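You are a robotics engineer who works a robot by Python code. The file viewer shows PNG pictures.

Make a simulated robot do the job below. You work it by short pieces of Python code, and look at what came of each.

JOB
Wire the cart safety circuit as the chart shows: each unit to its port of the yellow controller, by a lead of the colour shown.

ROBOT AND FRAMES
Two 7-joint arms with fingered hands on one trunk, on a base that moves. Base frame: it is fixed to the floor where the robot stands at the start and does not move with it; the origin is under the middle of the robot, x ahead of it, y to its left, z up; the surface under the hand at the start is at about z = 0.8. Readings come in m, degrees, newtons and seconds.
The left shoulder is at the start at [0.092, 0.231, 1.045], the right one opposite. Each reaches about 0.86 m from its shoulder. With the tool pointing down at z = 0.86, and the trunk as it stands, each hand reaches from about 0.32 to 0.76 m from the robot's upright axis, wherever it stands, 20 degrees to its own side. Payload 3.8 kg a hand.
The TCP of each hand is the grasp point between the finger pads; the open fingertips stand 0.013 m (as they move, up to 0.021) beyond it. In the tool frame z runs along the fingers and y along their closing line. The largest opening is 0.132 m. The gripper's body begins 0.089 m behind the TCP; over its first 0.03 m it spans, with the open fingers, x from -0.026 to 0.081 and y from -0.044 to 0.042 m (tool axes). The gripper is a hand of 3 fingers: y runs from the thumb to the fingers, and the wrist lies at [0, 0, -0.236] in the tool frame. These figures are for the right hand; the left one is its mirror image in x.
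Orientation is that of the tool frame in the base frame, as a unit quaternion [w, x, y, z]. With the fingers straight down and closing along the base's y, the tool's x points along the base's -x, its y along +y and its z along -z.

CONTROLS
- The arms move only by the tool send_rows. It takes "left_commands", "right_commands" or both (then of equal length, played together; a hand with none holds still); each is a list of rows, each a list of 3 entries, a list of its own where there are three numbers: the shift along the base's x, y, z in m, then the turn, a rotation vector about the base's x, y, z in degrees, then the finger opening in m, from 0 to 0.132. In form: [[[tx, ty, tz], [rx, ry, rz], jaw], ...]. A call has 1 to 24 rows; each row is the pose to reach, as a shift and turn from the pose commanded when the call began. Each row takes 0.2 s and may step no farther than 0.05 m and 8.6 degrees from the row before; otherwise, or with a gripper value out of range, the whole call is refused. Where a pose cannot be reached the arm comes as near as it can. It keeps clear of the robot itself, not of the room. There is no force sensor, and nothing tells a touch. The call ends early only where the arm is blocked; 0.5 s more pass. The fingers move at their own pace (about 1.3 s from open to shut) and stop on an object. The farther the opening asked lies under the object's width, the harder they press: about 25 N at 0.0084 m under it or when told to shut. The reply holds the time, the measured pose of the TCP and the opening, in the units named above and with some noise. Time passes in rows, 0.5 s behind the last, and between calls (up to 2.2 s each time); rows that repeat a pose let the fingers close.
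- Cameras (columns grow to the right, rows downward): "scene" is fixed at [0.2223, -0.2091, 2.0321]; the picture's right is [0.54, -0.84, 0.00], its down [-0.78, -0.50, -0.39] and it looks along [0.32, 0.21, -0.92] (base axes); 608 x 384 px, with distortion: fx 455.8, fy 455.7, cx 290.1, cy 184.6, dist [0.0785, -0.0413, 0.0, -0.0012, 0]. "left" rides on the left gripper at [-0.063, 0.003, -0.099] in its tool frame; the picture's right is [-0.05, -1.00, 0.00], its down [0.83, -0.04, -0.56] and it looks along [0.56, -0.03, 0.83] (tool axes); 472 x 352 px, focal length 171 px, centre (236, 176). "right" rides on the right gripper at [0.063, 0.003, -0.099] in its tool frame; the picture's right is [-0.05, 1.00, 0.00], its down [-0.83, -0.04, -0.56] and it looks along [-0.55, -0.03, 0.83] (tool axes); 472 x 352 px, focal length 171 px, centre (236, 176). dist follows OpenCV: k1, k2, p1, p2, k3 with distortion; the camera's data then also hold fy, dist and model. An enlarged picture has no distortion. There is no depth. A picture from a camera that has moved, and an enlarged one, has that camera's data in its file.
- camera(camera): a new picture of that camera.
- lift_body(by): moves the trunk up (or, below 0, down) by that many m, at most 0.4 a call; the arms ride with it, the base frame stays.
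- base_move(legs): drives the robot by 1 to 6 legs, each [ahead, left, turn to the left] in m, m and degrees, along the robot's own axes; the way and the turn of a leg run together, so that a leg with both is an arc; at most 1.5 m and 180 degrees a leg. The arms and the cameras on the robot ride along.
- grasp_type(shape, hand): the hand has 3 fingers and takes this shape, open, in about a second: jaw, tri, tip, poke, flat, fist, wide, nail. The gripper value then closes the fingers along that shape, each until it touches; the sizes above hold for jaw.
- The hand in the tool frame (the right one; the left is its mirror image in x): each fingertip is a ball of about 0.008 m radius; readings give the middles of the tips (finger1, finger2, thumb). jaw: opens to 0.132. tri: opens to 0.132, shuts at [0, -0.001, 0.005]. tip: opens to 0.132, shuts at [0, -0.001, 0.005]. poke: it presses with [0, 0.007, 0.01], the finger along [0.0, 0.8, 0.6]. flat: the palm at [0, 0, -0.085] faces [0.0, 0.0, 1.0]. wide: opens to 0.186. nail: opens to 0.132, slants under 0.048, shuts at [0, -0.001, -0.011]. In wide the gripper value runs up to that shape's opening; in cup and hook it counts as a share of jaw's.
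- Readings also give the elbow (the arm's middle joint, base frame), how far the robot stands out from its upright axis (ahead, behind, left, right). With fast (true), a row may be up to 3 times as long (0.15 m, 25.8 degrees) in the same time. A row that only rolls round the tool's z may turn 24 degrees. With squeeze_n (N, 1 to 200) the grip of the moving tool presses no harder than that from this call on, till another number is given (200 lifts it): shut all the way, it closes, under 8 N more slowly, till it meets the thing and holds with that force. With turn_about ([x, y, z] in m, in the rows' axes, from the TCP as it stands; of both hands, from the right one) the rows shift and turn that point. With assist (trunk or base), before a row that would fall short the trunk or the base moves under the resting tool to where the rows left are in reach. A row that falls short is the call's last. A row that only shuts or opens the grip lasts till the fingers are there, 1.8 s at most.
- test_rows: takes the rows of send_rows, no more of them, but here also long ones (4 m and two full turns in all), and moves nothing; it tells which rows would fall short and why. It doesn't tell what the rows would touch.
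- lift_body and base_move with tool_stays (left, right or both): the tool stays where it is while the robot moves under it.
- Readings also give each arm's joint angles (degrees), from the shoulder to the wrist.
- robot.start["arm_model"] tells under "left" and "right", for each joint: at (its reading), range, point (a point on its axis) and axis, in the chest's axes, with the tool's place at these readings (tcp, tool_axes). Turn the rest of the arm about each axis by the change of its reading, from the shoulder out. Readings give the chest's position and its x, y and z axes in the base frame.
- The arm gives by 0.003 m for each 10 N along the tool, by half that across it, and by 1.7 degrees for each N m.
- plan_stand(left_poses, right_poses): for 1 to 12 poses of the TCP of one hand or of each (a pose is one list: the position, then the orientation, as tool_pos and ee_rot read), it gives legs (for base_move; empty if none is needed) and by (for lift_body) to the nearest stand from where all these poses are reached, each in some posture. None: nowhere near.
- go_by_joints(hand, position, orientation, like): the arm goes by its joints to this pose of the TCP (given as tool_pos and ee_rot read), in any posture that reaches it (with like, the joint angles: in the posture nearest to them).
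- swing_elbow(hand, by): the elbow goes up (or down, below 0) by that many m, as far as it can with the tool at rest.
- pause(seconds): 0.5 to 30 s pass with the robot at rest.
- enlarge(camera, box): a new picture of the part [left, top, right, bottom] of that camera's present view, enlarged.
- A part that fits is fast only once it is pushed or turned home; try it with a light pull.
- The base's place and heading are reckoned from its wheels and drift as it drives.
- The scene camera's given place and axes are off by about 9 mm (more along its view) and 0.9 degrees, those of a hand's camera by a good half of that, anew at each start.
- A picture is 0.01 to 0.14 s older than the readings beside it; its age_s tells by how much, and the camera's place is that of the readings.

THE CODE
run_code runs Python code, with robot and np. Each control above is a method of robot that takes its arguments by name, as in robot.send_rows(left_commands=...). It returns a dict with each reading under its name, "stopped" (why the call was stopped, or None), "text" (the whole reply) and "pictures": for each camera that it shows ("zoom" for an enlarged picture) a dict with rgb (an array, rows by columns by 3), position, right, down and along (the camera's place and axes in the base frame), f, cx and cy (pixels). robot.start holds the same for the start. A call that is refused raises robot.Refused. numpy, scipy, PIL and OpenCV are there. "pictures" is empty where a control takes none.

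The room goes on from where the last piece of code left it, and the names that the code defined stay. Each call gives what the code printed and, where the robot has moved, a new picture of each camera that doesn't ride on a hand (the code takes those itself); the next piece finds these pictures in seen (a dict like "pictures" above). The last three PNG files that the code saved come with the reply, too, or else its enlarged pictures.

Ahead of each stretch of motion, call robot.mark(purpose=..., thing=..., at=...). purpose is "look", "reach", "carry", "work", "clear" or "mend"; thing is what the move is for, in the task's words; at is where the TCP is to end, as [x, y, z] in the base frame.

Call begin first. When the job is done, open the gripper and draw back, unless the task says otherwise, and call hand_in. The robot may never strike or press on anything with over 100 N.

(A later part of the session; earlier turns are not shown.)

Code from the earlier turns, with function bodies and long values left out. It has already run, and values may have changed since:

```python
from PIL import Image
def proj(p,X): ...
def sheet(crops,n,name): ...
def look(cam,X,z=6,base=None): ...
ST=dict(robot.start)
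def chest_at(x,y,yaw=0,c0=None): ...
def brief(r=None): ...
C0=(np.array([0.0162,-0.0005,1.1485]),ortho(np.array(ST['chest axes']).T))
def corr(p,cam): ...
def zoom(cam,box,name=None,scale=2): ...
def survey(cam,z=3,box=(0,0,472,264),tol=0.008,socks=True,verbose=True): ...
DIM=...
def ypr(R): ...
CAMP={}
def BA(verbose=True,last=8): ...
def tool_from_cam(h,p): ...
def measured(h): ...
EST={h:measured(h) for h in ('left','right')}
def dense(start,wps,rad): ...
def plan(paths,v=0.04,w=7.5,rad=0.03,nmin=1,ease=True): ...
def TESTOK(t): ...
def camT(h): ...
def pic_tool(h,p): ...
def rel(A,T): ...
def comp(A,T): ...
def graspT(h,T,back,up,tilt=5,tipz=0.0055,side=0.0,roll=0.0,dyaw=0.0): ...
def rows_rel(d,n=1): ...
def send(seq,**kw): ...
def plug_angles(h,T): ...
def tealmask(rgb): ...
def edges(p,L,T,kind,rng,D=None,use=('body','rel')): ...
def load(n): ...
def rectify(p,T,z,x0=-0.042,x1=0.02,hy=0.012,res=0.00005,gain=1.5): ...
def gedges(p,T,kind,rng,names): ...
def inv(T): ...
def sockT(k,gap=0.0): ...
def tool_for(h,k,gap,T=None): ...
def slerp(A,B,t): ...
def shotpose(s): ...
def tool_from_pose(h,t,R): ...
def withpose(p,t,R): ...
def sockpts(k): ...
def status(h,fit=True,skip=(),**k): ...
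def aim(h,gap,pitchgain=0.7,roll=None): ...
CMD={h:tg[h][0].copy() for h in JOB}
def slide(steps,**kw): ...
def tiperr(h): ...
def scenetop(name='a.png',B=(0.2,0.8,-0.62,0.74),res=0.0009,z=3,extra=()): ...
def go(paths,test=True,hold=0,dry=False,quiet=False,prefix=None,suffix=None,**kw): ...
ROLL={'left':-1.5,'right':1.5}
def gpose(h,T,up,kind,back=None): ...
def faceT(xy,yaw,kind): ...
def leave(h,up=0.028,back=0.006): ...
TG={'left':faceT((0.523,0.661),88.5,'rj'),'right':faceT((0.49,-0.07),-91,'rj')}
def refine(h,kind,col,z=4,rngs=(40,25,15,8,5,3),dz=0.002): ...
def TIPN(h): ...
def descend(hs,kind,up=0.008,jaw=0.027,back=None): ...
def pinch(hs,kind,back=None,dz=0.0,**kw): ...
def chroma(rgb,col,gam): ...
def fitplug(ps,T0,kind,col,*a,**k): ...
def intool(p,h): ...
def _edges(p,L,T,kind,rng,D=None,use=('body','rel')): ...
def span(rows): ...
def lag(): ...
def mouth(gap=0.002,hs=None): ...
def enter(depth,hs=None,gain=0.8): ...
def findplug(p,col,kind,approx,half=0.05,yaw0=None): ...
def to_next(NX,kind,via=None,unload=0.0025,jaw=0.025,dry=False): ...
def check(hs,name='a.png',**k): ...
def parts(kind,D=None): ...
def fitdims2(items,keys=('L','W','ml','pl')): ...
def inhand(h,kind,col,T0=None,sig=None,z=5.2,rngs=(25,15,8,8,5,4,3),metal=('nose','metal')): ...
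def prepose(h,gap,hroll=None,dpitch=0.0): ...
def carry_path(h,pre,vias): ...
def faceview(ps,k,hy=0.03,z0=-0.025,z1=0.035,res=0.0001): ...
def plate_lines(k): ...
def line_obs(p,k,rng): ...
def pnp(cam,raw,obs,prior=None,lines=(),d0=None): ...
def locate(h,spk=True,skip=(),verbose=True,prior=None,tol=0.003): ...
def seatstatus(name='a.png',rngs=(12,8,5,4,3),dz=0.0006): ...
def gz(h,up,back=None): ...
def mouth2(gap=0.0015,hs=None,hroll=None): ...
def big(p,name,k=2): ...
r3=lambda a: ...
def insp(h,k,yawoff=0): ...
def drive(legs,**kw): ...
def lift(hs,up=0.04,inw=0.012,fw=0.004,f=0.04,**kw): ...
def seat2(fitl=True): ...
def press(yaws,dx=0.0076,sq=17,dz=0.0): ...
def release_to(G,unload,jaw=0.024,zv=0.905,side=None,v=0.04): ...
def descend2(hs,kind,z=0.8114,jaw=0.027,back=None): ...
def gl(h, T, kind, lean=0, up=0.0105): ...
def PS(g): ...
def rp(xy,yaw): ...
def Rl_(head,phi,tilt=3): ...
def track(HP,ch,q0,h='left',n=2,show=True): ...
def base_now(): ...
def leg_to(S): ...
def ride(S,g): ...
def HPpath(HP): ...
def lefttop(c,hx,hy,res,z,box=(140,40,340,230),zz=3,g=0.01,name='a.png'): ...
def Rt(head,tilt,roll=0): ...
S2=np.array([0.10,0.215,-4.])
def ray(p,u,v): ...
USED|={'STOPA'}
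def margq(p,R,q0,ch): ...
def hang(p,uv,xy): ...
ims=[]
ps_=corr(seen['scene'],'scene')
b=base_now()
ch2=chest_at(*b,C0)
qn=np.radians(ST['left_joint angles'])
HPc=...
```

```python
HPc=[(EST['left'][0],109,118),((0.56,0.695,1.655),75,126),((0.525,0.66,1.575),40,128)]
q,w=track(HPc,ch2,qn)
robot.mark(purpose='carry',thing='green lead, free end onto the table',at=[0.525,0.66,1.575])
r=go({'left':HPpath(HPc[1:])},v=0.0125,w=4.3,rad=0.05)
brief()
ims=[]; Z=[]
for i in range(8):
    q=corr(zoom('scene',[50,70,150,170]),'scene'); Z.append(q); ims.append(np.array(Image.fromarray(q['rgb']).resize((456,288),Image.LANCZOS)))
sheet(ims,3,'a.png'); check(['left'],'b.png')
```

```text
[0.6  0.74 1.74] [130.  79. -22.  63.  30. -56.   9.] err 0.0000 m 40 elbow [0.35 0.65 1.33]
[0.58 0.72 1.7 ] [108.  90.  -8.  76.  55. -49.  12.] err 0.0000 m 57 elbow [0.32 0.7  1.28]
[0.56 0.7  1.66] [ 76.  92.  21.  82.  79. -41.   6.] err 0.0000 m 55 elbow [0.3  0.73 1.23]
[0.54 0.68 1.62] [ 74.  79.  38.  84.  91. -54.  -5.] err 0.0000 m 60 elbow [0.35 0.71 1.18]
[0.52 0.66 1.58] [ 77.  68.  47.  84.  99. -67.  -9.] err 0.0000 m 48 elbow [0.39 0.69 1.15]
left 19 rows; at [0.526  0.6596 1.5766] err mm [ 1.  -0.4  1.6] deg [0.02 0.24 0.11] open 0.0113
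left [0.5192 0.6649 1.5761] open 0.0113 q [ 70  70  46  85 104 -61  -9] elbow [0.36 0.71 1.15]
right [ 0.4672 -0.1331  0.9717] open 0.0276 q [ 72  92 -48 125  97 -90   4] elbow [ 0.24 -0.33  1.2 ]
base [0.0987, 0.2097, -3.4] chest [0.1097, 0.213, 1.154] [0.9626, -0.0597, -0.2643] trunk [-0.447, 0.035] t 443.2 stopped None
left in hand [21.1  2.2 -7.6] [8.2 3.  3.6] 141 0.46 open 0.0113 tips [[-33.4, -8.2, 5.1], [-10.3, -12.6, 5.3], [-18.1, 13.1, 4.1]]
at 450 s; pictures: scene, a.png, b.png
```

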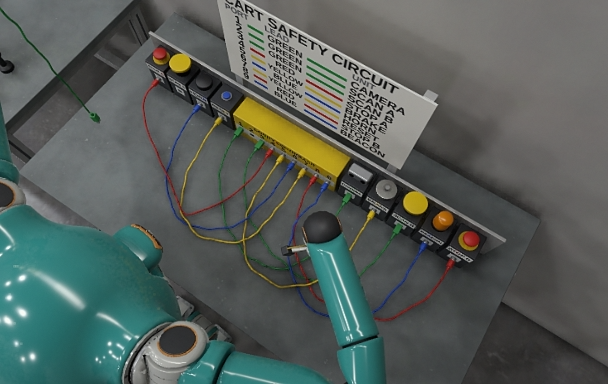

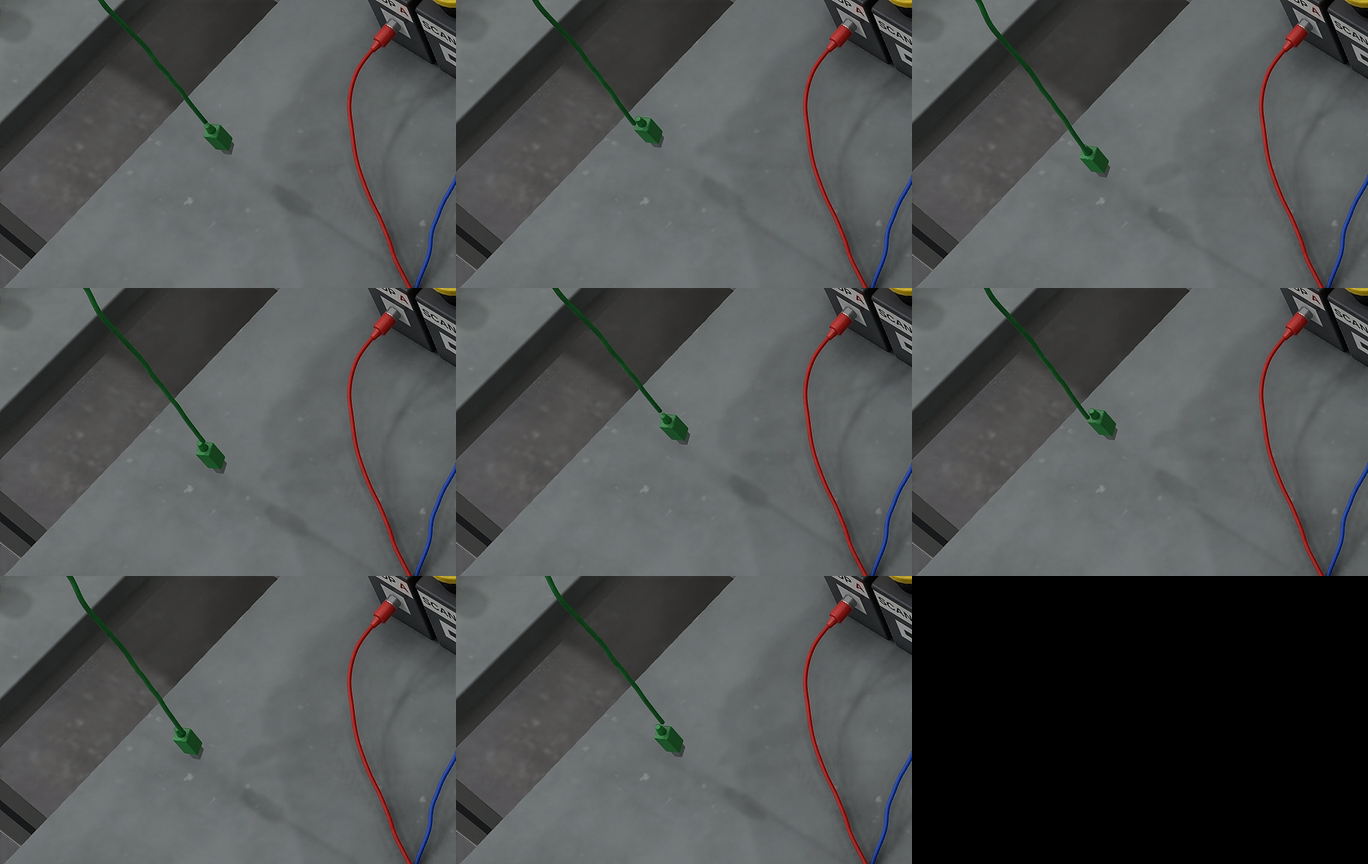

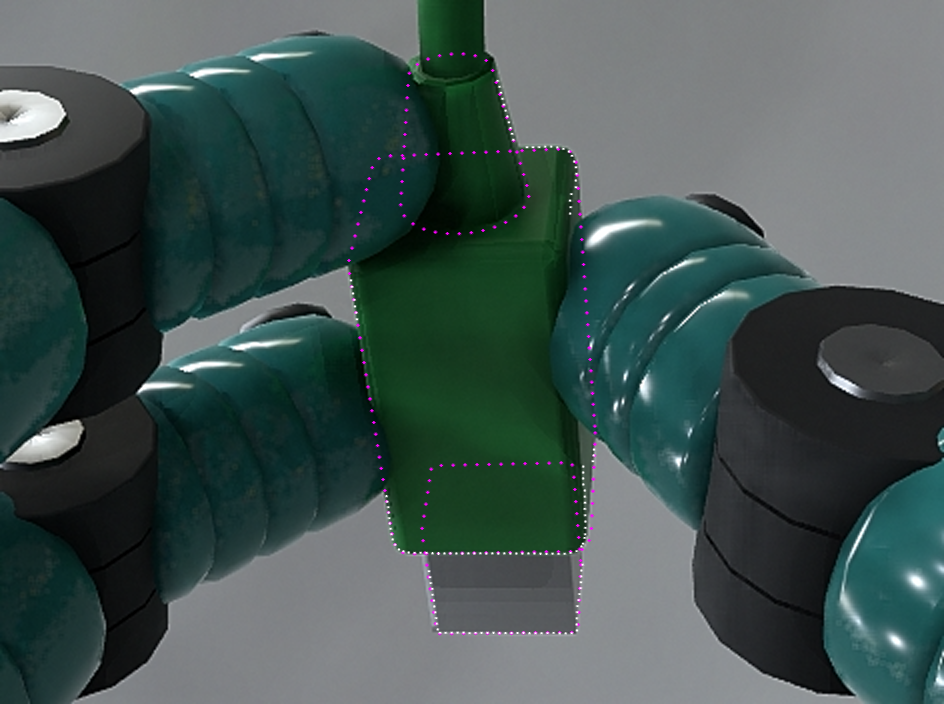

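```python
tips=np.array([(231,151),(661-456,144),(1106-912,174),(223,470-288),(686-456,441-288),(1114-912,437-288),(200,756-576),(681-456,754-576)])/0.75
c=tips.mean(0); print(c)
for xy in [(0.498,0.637),(0.49,0.63)]: print(hang(Z[0],c,xy))
def plugwire(T):
    D=DIM['rj']; P=[]
    for (x0,x1,w,h) in ((-D['L'],0,D['W'],D['H']),(0,D['nl'],D['nw'],D['nh'])):
        V=np.array([[x,y*w/2,z*h/2] for x in (x0,x1) for y in (-1,1) for z in (-1,1)])
        for i in range(8):
            for j in range(i):
                if bin(i^j).count('1')==1: P.append((T[0]+T[1]@V[i],T[0]+T[1]@V[j]))
    return P
ims=[]
for k in (0,2,3,6):
    q=Z[k]; tip=hang(q,tips[k],(0.498,0.637)); u,v=(tips[k]-[14,16]).astype(int); s=7
    im=Image.fromarray(q['rgb'][v-32:v+32,u-32:u+32]).resize((64*s,64*s),Image.BICUBIC); ims.append(np.array(im))
from PIL import ImageDraw
for lay in (-60,-90,-120,-150):
    q=Z[0]; tip=hang(q,tips[0],(0.498,0.637)); u,v=(tips[0]-[14,16]).astype(int)
    zp=-np.array([np.cos(np.radians(lay)),np.sin(np.radians(lay)),0]); xp=np.array([0,0,-1.]); T=(tip+[0,0,0.0133],np.c_[xp,np.cross(zp,xp),zp])
    im=Image.new('RGB',(64*s,64*s),(90,90,90)); d=ImageDraw.Draw(im)
    for a,b_ in plugwire(T):
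        uv=(proj(q,np.array([a,b_]))-[u-32,v-32])*s; d.line([tuple(uv[0]),tuple(uv[1])],fill=(255,255,0))
    d.text((5,5),str(lay)); ims.append(np.array(im))
sheet(ims,4,'a.png')
```

```text
[285.  218.5]
[0.4911 0.6392 0.8029]
[0.4883 0.6305 0.8155]
at 450 s; pictures: a.png
```

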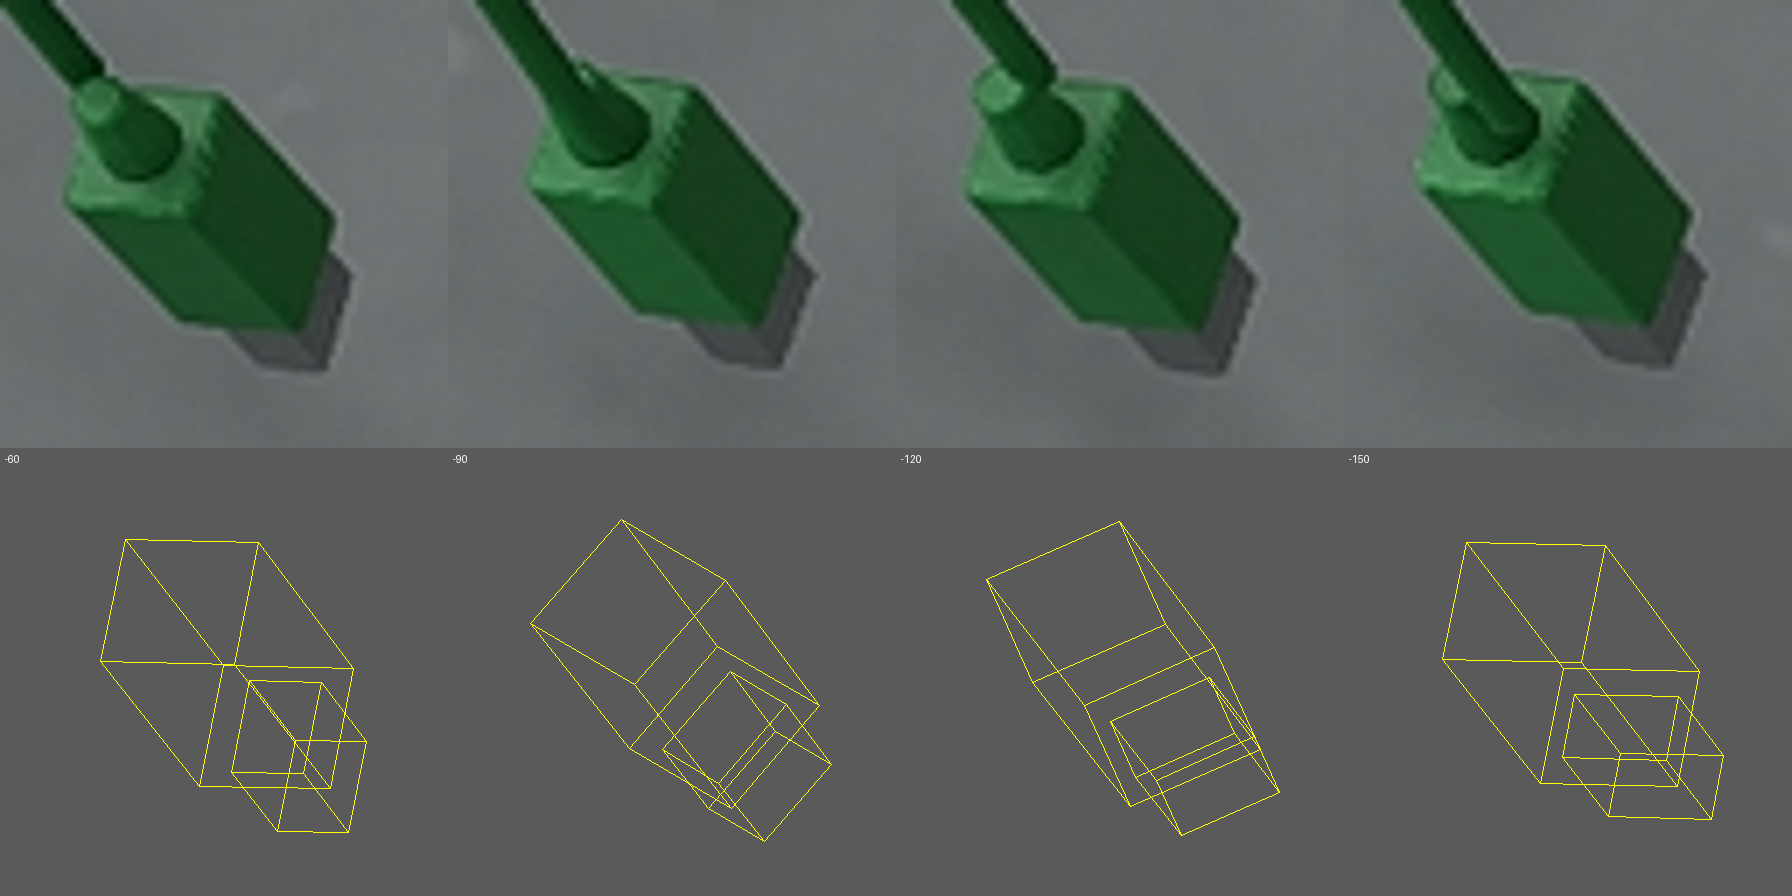

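```python
qn=np.radians(ST['left_joint angles'])
HP1=[((0.526,0.66,1.576),40,128),((0.532,0.64,1.553),38,126),((0.552,0.56,1.505),30,116),((0.538,0.49,1.42),12,101)]
HP2=[((0.47,0.39,1.27),-8,76),((0.47,0.28,1.12),-15,45),((0.54,0.225,0.97),-12,16),((0.62,0.217,0.875),-10,2)]
q,w=track(HP1+HP2,ch2,qn,show=False); print(w)
assert w>12
r=go({'left':HPpath(HP1[1:])},v=0.0145,w=4.5,rad=0.03)
q=corr(zoom('scene',[70,95,170,165]),'scene'); big(q,'a.png'); check(['left'],'b.png')
```

```text
22.404454260462707
left 19 rows; at [0.5381 0.4897 1.4201] err mm [ 0.1 -0.3  0.1] deg [ 0.19  0.25 -0.21] open 0.0113
left in hand [20.7  2.  -7. ] [7.9 3.2 2.6] 147 0.56 open 0.0113 tips [[-32.9, -8.4, 4.5], [-9.9, -12.6, 4.5], [-17.8, 13.0, 3.8]]
at 457 s; pictures: scene, a.png, b.png
```

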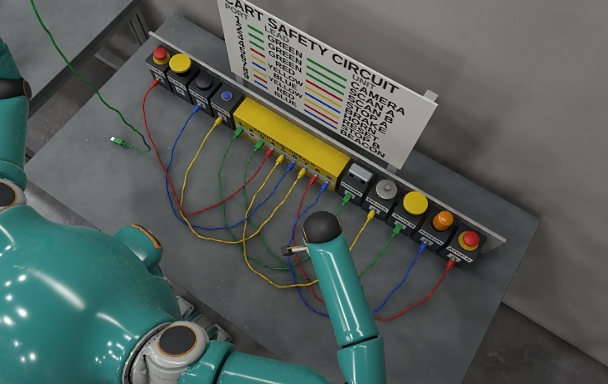

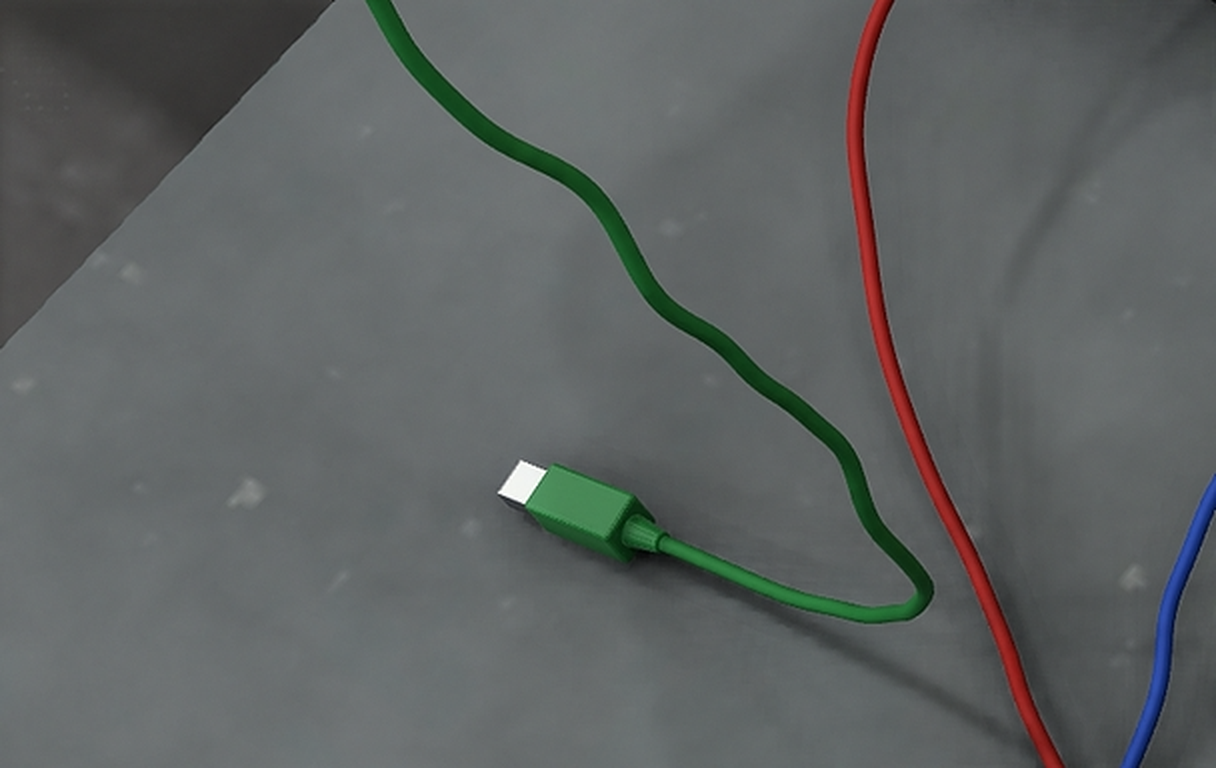

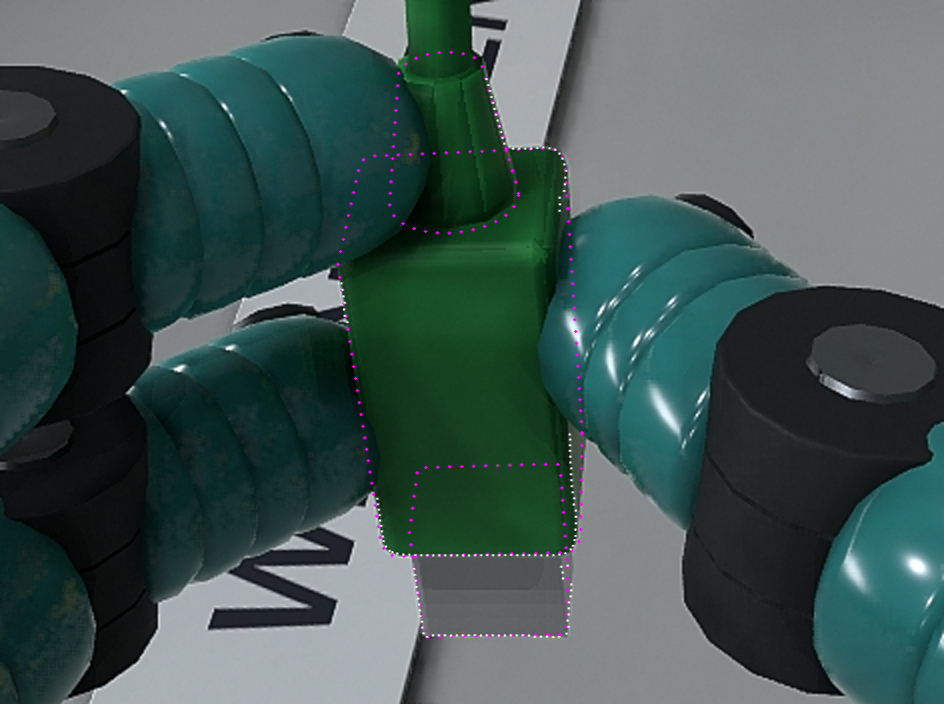

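```python
JOB={'left':'2'}
pre=prepose('left',0.010); print(pre[0],ypr(pre[1]))
robot.mark(purpose='carry',thing='green plug to port 2',at=pre[0].tolist())
HP2=[((0.475,0.39,1.27),-8,76),((0.465,0.28,1.12),-15,45),((0.53,0.225,0.975),-12,16)]
P={'left':HPpath(HP2)+[(pre[0]+[-0.022,0,0.028],pre[1],0)]}
r=go(P,v=0.0315,w=7,rad=0.05)
check(['left'],'b.png'); brief()
s,base=survey('left',tol=0.014,socks=False)
```

```text
[0.6497 0.2161 0.8583] [-10.1783   2.5214 176.9961]
left 24 rows; at [0.6278 0.2163 0.8872] err mm [0.1 0.2 1. ] deg [-0.21 -0.03  0.05] open 0.0103
left in hand [20.7  2.  -6.3] [8.6 5.8 4.3] 149 0.43 open 0.0103 tips [[-33.8, -7.2, 4.3], [-9.9, -12.3, 4.7], [-17.5, 13.4, 3.5]]
left [0.6279 0.2238 0.887 ] open 0.0103 q [ 84  34 -54  85  72 -97 -32] elbow [0.48 0.5  1.08]
right [ 0.4673 -0.1331  0.9718] open 0.0276 q [ 73  93 -48 125  97 -90   4] elbow [ 0.24 -0.33  1.2 ]
base [0.0987, 0.2097, -3.4] chest [0.1104, 0.2133, 1.1521] [0.9605, -0.0596, -0.2718] trunk [-0.447, 0.035] t 462.2 stopped None
left specks 17 matched 10 offset [-0.0007  0.0013]
at 462 s; pictures: scene, b.png
```

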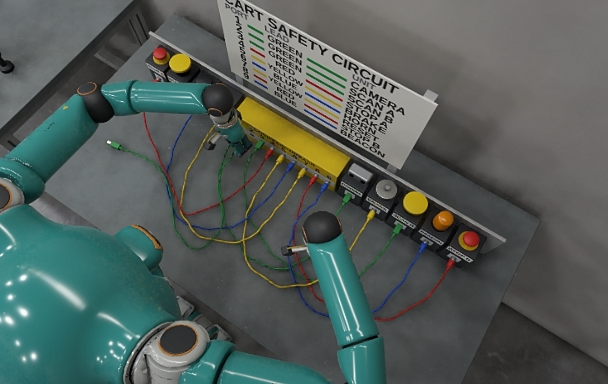

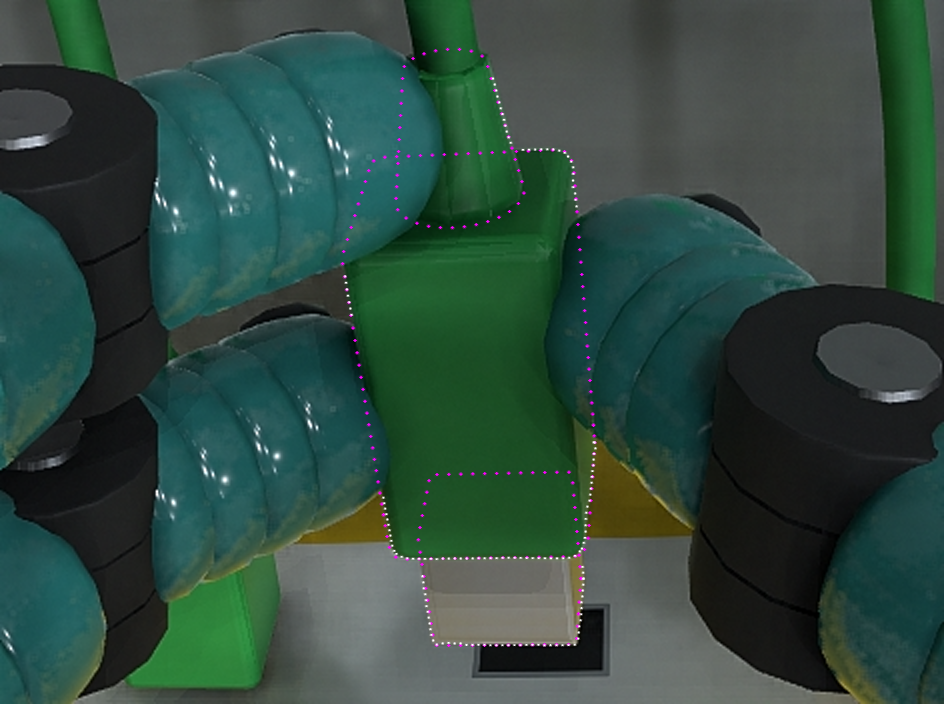

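```python
res=BA(last=2)
EST['left']=measured('left'); print(EST['left'][0],base_now())
im=status('left'); sheet([im],1,'a.png')
```

```text
scene mm [-6.64 -2.96 11.29] deg [ 1.19 -0.56 -1.2 ] sd [1.05 1.29 1.83] [0.04 0.04 0.06]
left mm [ 0.46 -4.51 -3.22] deg [ 0.33 -0.26  0.13] sd [0.43 1.12 1.41] [0.03 0.04 0.05]
right mm [ 0.52  1.56 -2.72] deg [-0.46  0.06  0.23] sd [0.47 1.09 1.44] [0.03 0.04 0.05]
{'zt': 0.7982, 'x0': 0.6842, 'th': -0.0427, 'zs': 0.8503} sd [0.0018 0.0006 0.0011 0.0018] {1: array([ 0.0001,  0.0006, -0.0011]), 2: array([-0.0004,  0.0006, -0.0011]), 3: array([ 0.0005,  0.0007, -0.0024]), 4: array([ 0.0005,  0.0009, -0.0022]), 5: array([-0.001 ,  0.    , -0.0044]), 6: array([-0.0011, -0.    , -0.0044]), 7: array([-0.0048,  0.001 , -0.0121]), 8: array([-0.0027,  0.0011, -0.0139]), 9: array([-0.0027,  0.0011, -0.0139]), 10: array([-0.0021, -0.0005, -0.01  ])}
18 right 22 med 0.74 max 14.1 [ 0.    0.36 -0.48] [-0.08 -0.03 -0.03]
19 left 10 med 0.82 max 4.2 [ 0.01 -0.06  0.07] [-0.04 -0.04 -0.03]
[0.6276 0.2172 0.8872] [ 0.0987  0.2082 -3.9724]
left located by .......... med 0.4 lines 0 0.00 d mm [-0.07 -0.   -0.05] sd [0.25 0.31 0.21]
   in hand [20.8  2.1 -6.4] [8.6 5.8 4.3] 149 0.44
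   face [-45.84   0.44  29.76] TIP [-32.56   0.7   30.45] angles [1.1 3.  1.5]
at 462 s; pictures: a.png
```

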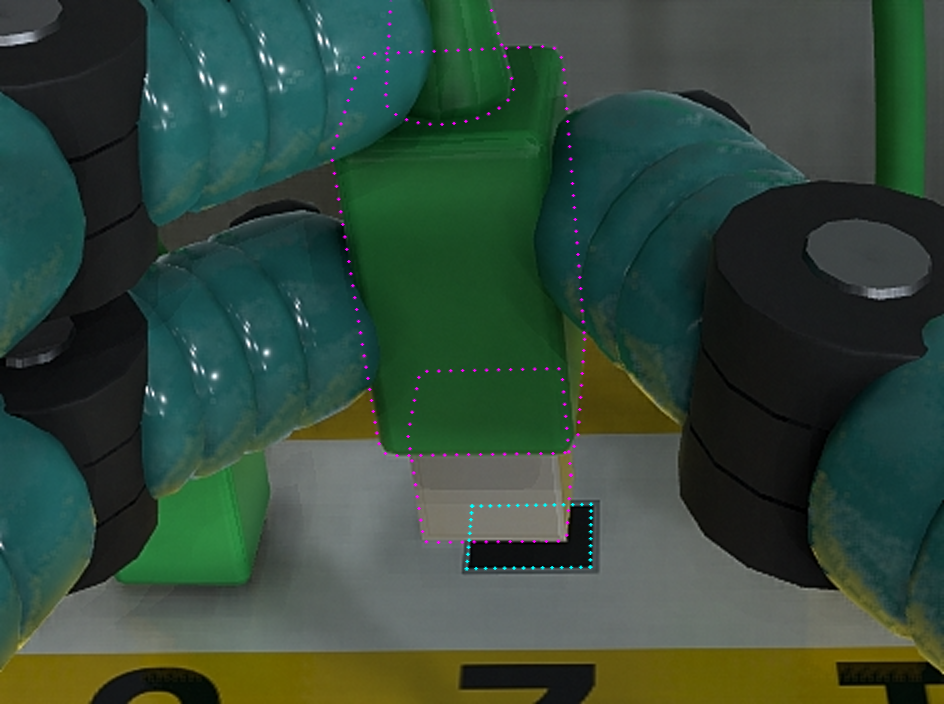

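```python
pre=prepose('left',0.007); print(pre[0],ypr(pre[1]))
r=go({'left':[(pre[0]+[-0.008,0,0.002],pre[1],0),(pre[0],pre[1],0)]},v=0.011,nmin=5,rad=0.008,test=False)
im=status('left'); sheet([im],1,'a.png'); lag()
```

```text
[0.6528 0.2165 0.8581] [-10.897    1.5309 175.1231]
left 6 rows; at [0.6549 0.2161 0.8568] err mm [ 2.2 -0.4 -1.3] deg [ 0.38  0.01 -0.  ] open 0.0104
left located by 2 ...... med 1.1 lines 21 0.12 d mm [-2.09  0.05  0.17] sd [0.26 0.23 0.18]
   in hand [20.5  1.7 -6.4] [7.4 4.2 3.4] 145 0.33
   face [-20.29  -0.78  -1.36] TIP [-6.99 -1.04 -1.34] angles [-1.1  0.1 -0.7]
left located - commanded [ 0.31 -0.49 -1.35]
at 464 s; pictures: scene, a.png
```

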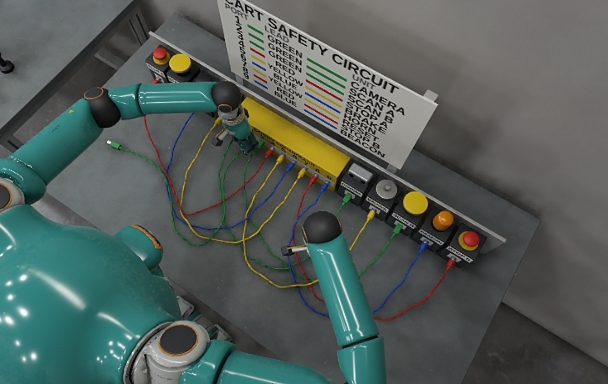

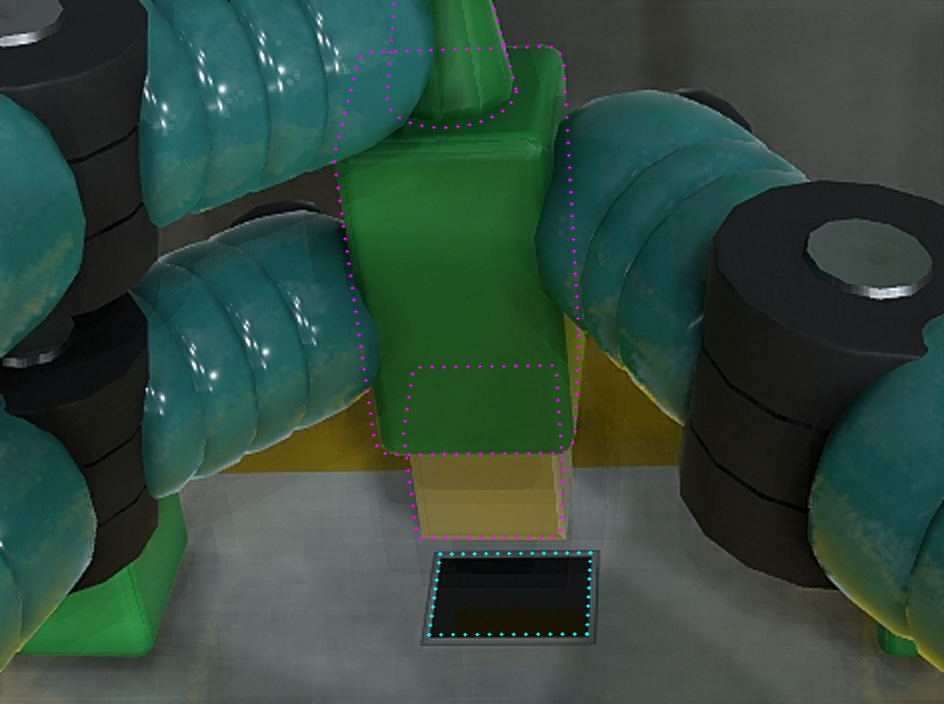

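```python
e=tiperr('left'); print(e)
d=-e-[0.0015,0.00025,0]
r=slide({'left':[(d[0]*0.45,d[1]*0.8,d[2]*0.8),(d[0]*0.85,d[1],d[2]),tuple(d)]})
im=status('left'); sheet([im],1,'a.png'); lag()
```

```text
[-0.007  -0.001  -0.0013]
left at [0.6582 0.2164 0.8583] err mm [-0.4 -0.1  0.2] deg [-0.   -0.04 -0.07] open 0.0104 [[-0.0123, 0.0104, 0.005], [0.0121, 0.012, 0.0047], [0.0008, -0.0123, 0.0037]]
left located by ....... med 1.1 lines 21 0.11 d mm [-0.73 -0.12  0.61] sd [0.23 0.32 0.12]
   in hand [20.6  1.6 -6.3] [7.4 5.6 3.7] 150 0.42
   face [-15.45  -0.     0.61] TIP [-2.16 -0.25  0.94] angles [-1.   1.4 -0.4]
left located - commanded [-0.45 -0.43 -0.82]
at 464 s; pictures: scene, a.png
```

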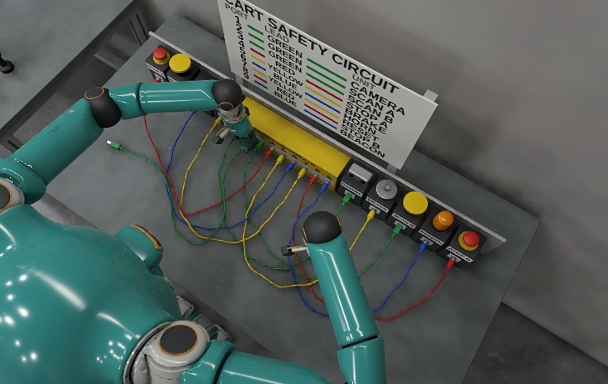

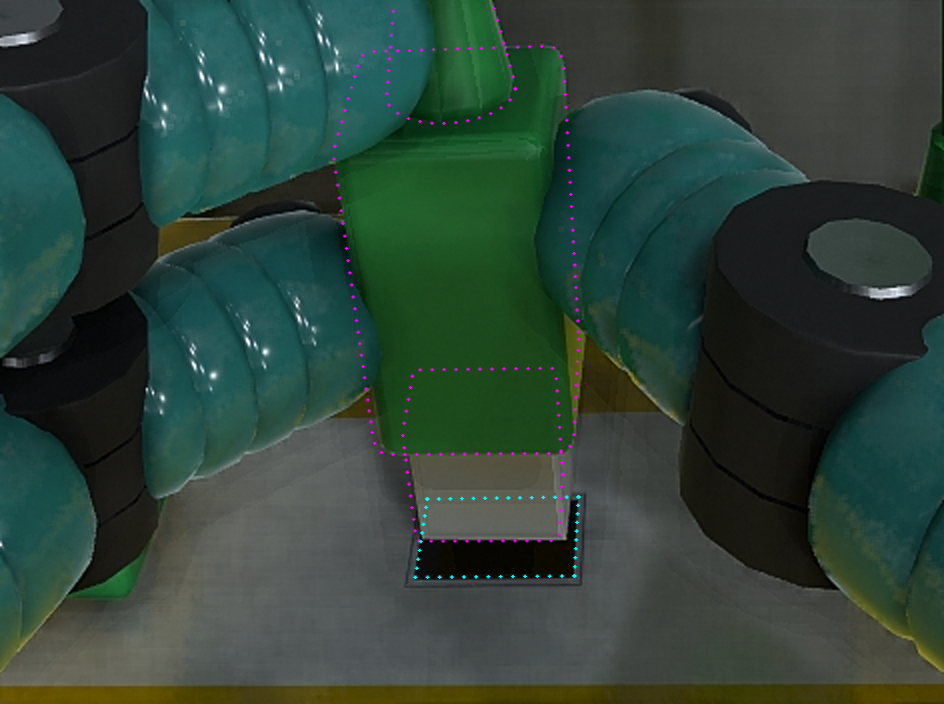

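```python
robot.mark(purpose='work',thing='green plug into port 2',at=[0.674,0.216,0.858])
r=slide({'left':[(0.0003,0,-0.0005),(0.003,0,-0.0006),(0.006,0,-0.0006),(0.009,0,-0.0006)]})
seatstatus()
```

```text
left at [0.6662 0.2158 0.8582] err mm [-0.6 -0.4  0.2] deg [-0.06  0.11 -0.16] open 0.0099 [[-0.0123, 0.0104, 0.005], [0.0121, 0.012, 0.0047], [0.0, -0.0124, 0.003]]
left located by ..... med 0.7 lines 20 0.06 d mm [0.18 0.2  0.88] sd [0.27 0.31 0.22]
   in hand [20.3  1.4 -5.8] [7.4 5.6 2.9] 102 0.38
   face [-7.77 -0.27  0.98] TIP [ 5.52 -0.55  1.28] angles [-1.2  1.3 -1.2]
   DEPTH INDEX -6.93
left located - commanded [-1.42 -0.52 -0.29]
at 466 s; pictures: scene, a.png
```

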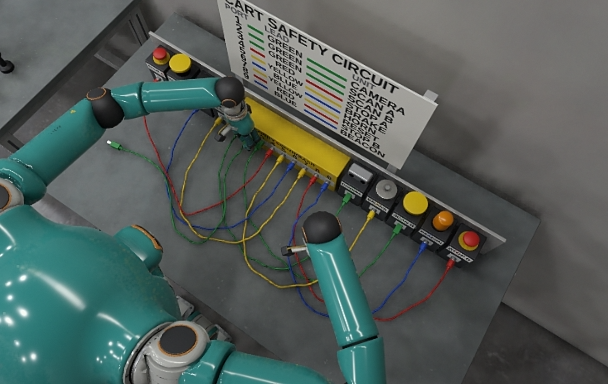

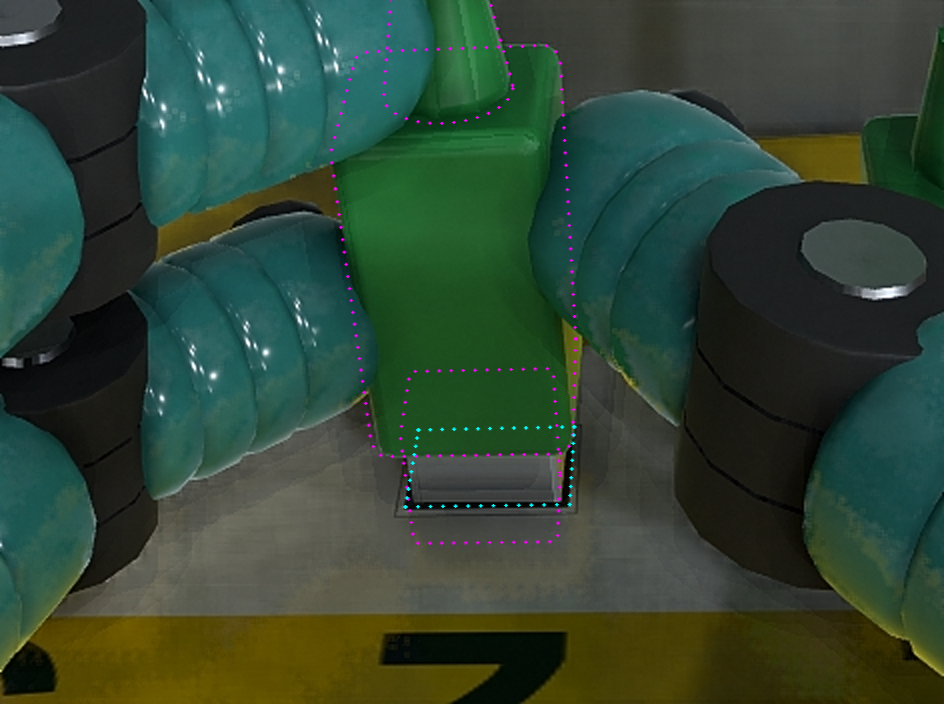

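```python
r=slide({'left':[(x,0,0) for x in (0.002,0.005,0.008,0.0105,0.0128)]},squeeze_n=25)
seatstatus()
```

```text
left at [0.6739 0.2153 0.859 ] err mm [-4.7 -0.3  0.5] deg [ 0.15  0.57 -0.05] open 0.0103 [[-0.0124, 0.0115, 0.0045], [0.0121, 0.012, 0.0047], [0.0, -0.0124, 0.003]]
left located by ...... med 1.4 lines 11 0.06 d mm [0.73 0.02 0.09] sd [0.28 0.33 0.26]
   in hand [19.7  1.6 -5.8] [8.3 5.6 3.9] 91 0.27
   face [-0.8  -0.42  1.54] TIP [12.5  -0.52  1.71] angles [-0.4  0.8 -0. ]
   DEPTH INDEX 0.51
left located - commanded [-6.65 -0.88  0.43]
at 467 s; pictures: scene, a.png
```

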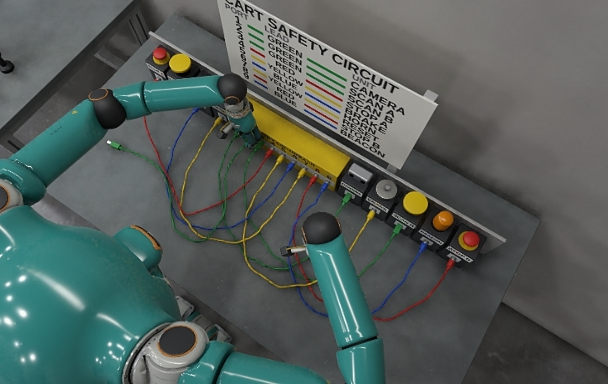

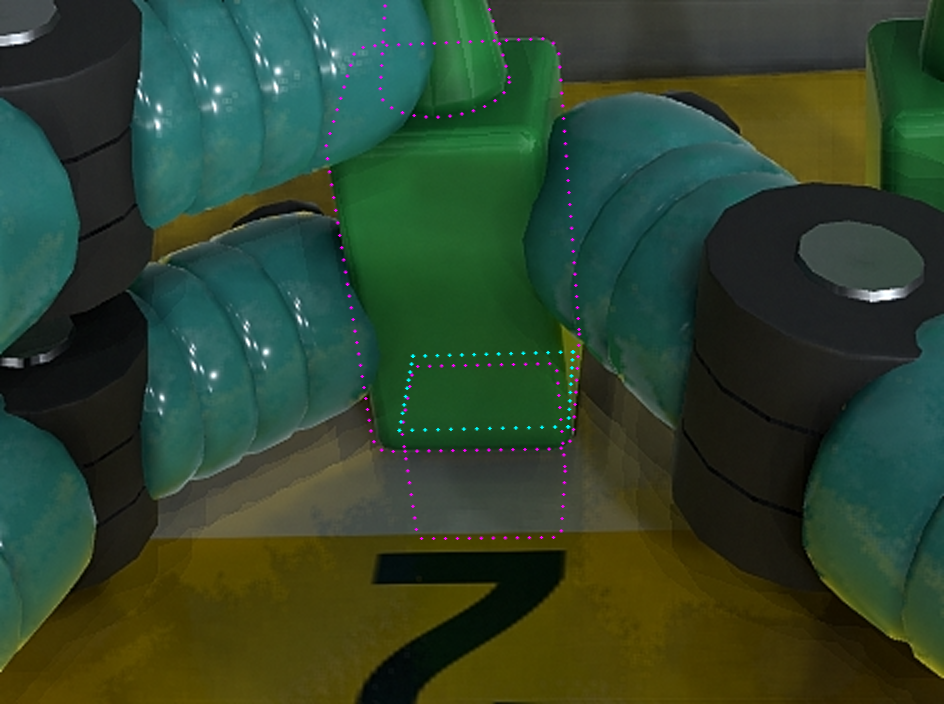

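```python
robot.mark(purpose='work',thing='light pull on the green plug in port 2',at=[0.673,0.215,0.858])
r=slide({'left':[(-0.003,0,0),(-0.006,0,0),(-0.008,0,0),(-0.009,0,0)]})
seatstatus()
q=corr(zoom('scene',[80,115,170,175]),'scene'); big(q,'b.png')
Tf=findplug(q,'G','rj',(0.49,0.575),half=0.05)
```

```text
left at [0.6738 0.2159 0.8592] err mm [ 9.4 -0.  -0.1] deg [-0.08 -0.6   0.39] open 0.0102 [[-0.0124, 0.0115, 0.0045], [0.0121, 0.012, 0.0047], [0.0, -0.0124, 0.003]]
left located by ........ med 0.8 lines 12 0.07 d mm [-0.12  0.2   0.68] sd [0.24 0.28 0.19]
   in hand [20.4  1.4 -6. ] [7.7 5.6 4.1] 90 0.23
   face [-0.69 -0.22  1.37] TIP [12.61 -0.37  1.67] angles [-0.7  1.3  0.1]
   DEPTH INDEX 0.48
left located - commanded [ 1.78 -0.53  0.3 ]
found G [0.4712 0.562  0.8055] yaw 97.0 65 0.25
at 468 s; pictures: scene, a.png, b.png
```

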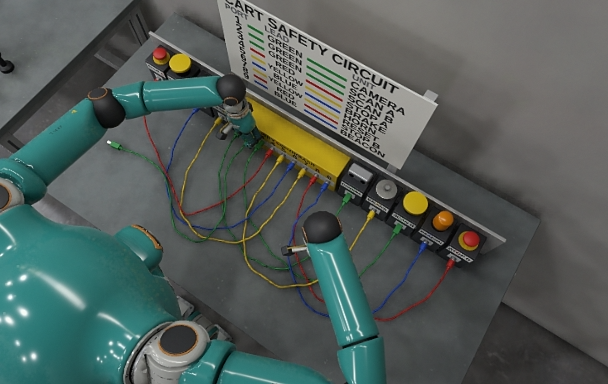

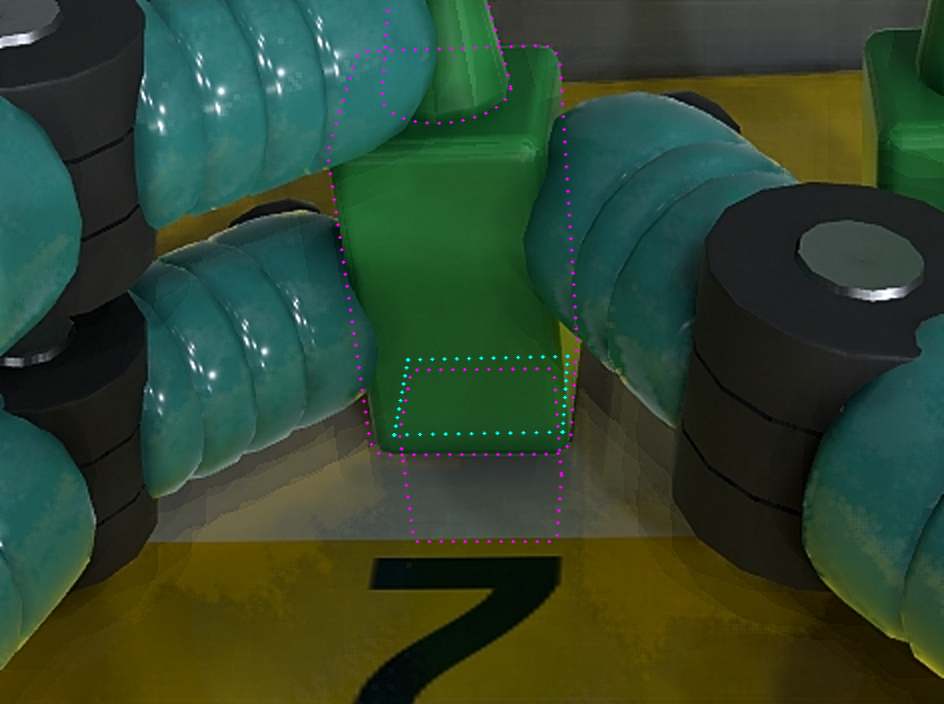

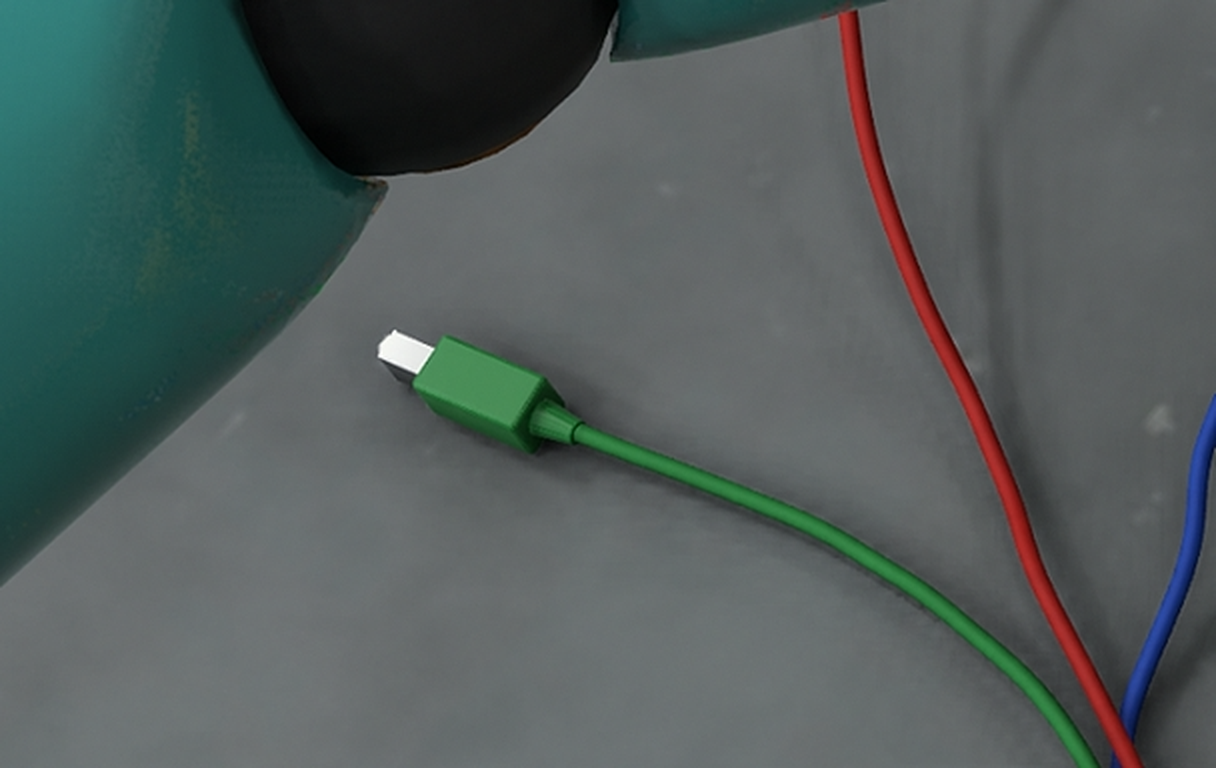

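```python
USED|={'2'}
TG['left']=Tf
g=graspT('left',Tf,0.017,0.042,tilt=3,roll=ROLL['left'],side=-0.004)
print(g[0])
robot.mark(purpose='reach',thing='free plug of the green lead',at=g[0].tolist())
r=release_to({'left':g},{'left':0.002},jaw=0.021,zv=0.915)
JOB={'left':'SCANA'}
im=refine('left','rj','G',rngs=(20,12,8,5,3)); sheet([im],1,'a.png')
```

```text
[0.4771 0.5454 0.8457]
left 20 rows; at [0.4795 0.5459 0.8439] err mm [ 2.4  0.5 -1.8] deg [ 0.21 -0.09 -0.19] open 0.0268
left plug [0.4711 0.5615 0.8055] yaw 97.5 137 0.16 tips in plug frame mm [[-28.3, -27.4, 32.7], [-4.3, -27.7, 33.4], [-15.9, 16.3, 33.2]]
at 473 s; pictures: scene, a.png
```

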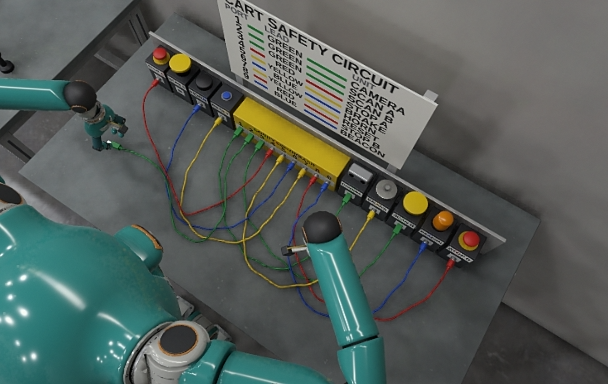

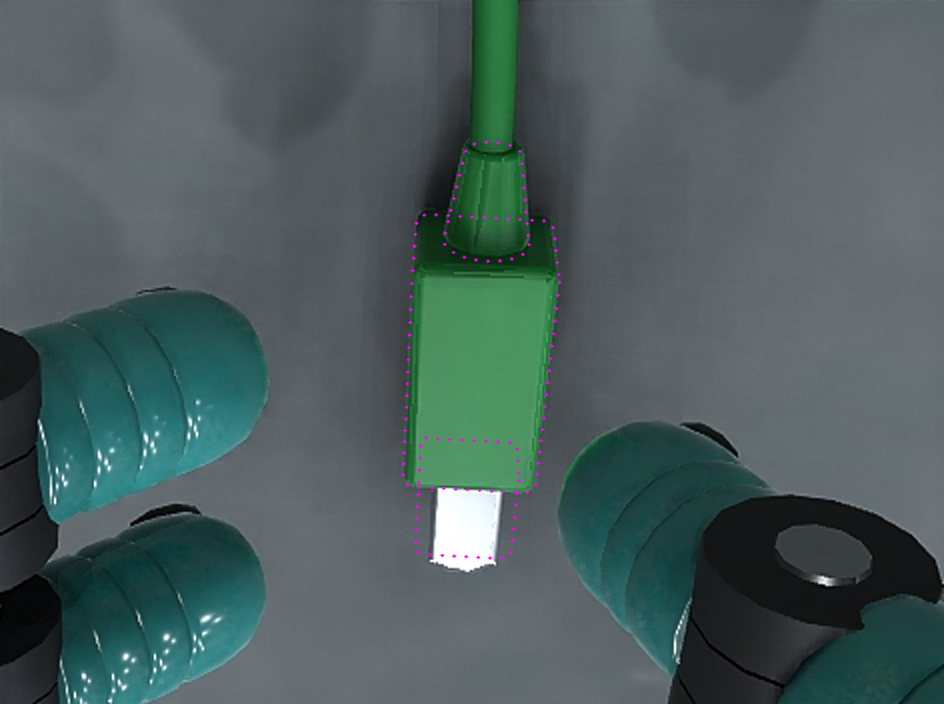

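```python
base=corr(CAMP['left'],'left'); q=look('left',TG['left'][0]+TG['left'][1][:,0]*0.004,6,base)
a=q['rgb']; h,w=a.shape[:2]; a=a[h//2-80:h//2+80,w//2-90:w//2+90].astype(float)
Image.fromarray(np.clip(255*(a/255)**0.7,0,255).astype(np.uint8)).resize((900,800),Image.BICUBIC).save('a.png')
q=corr(zoom('scene',[95,130,135,160]),'scene'); big(q,'b.png')
```

```text
at 473 s; pictures: a.png, b.png
```

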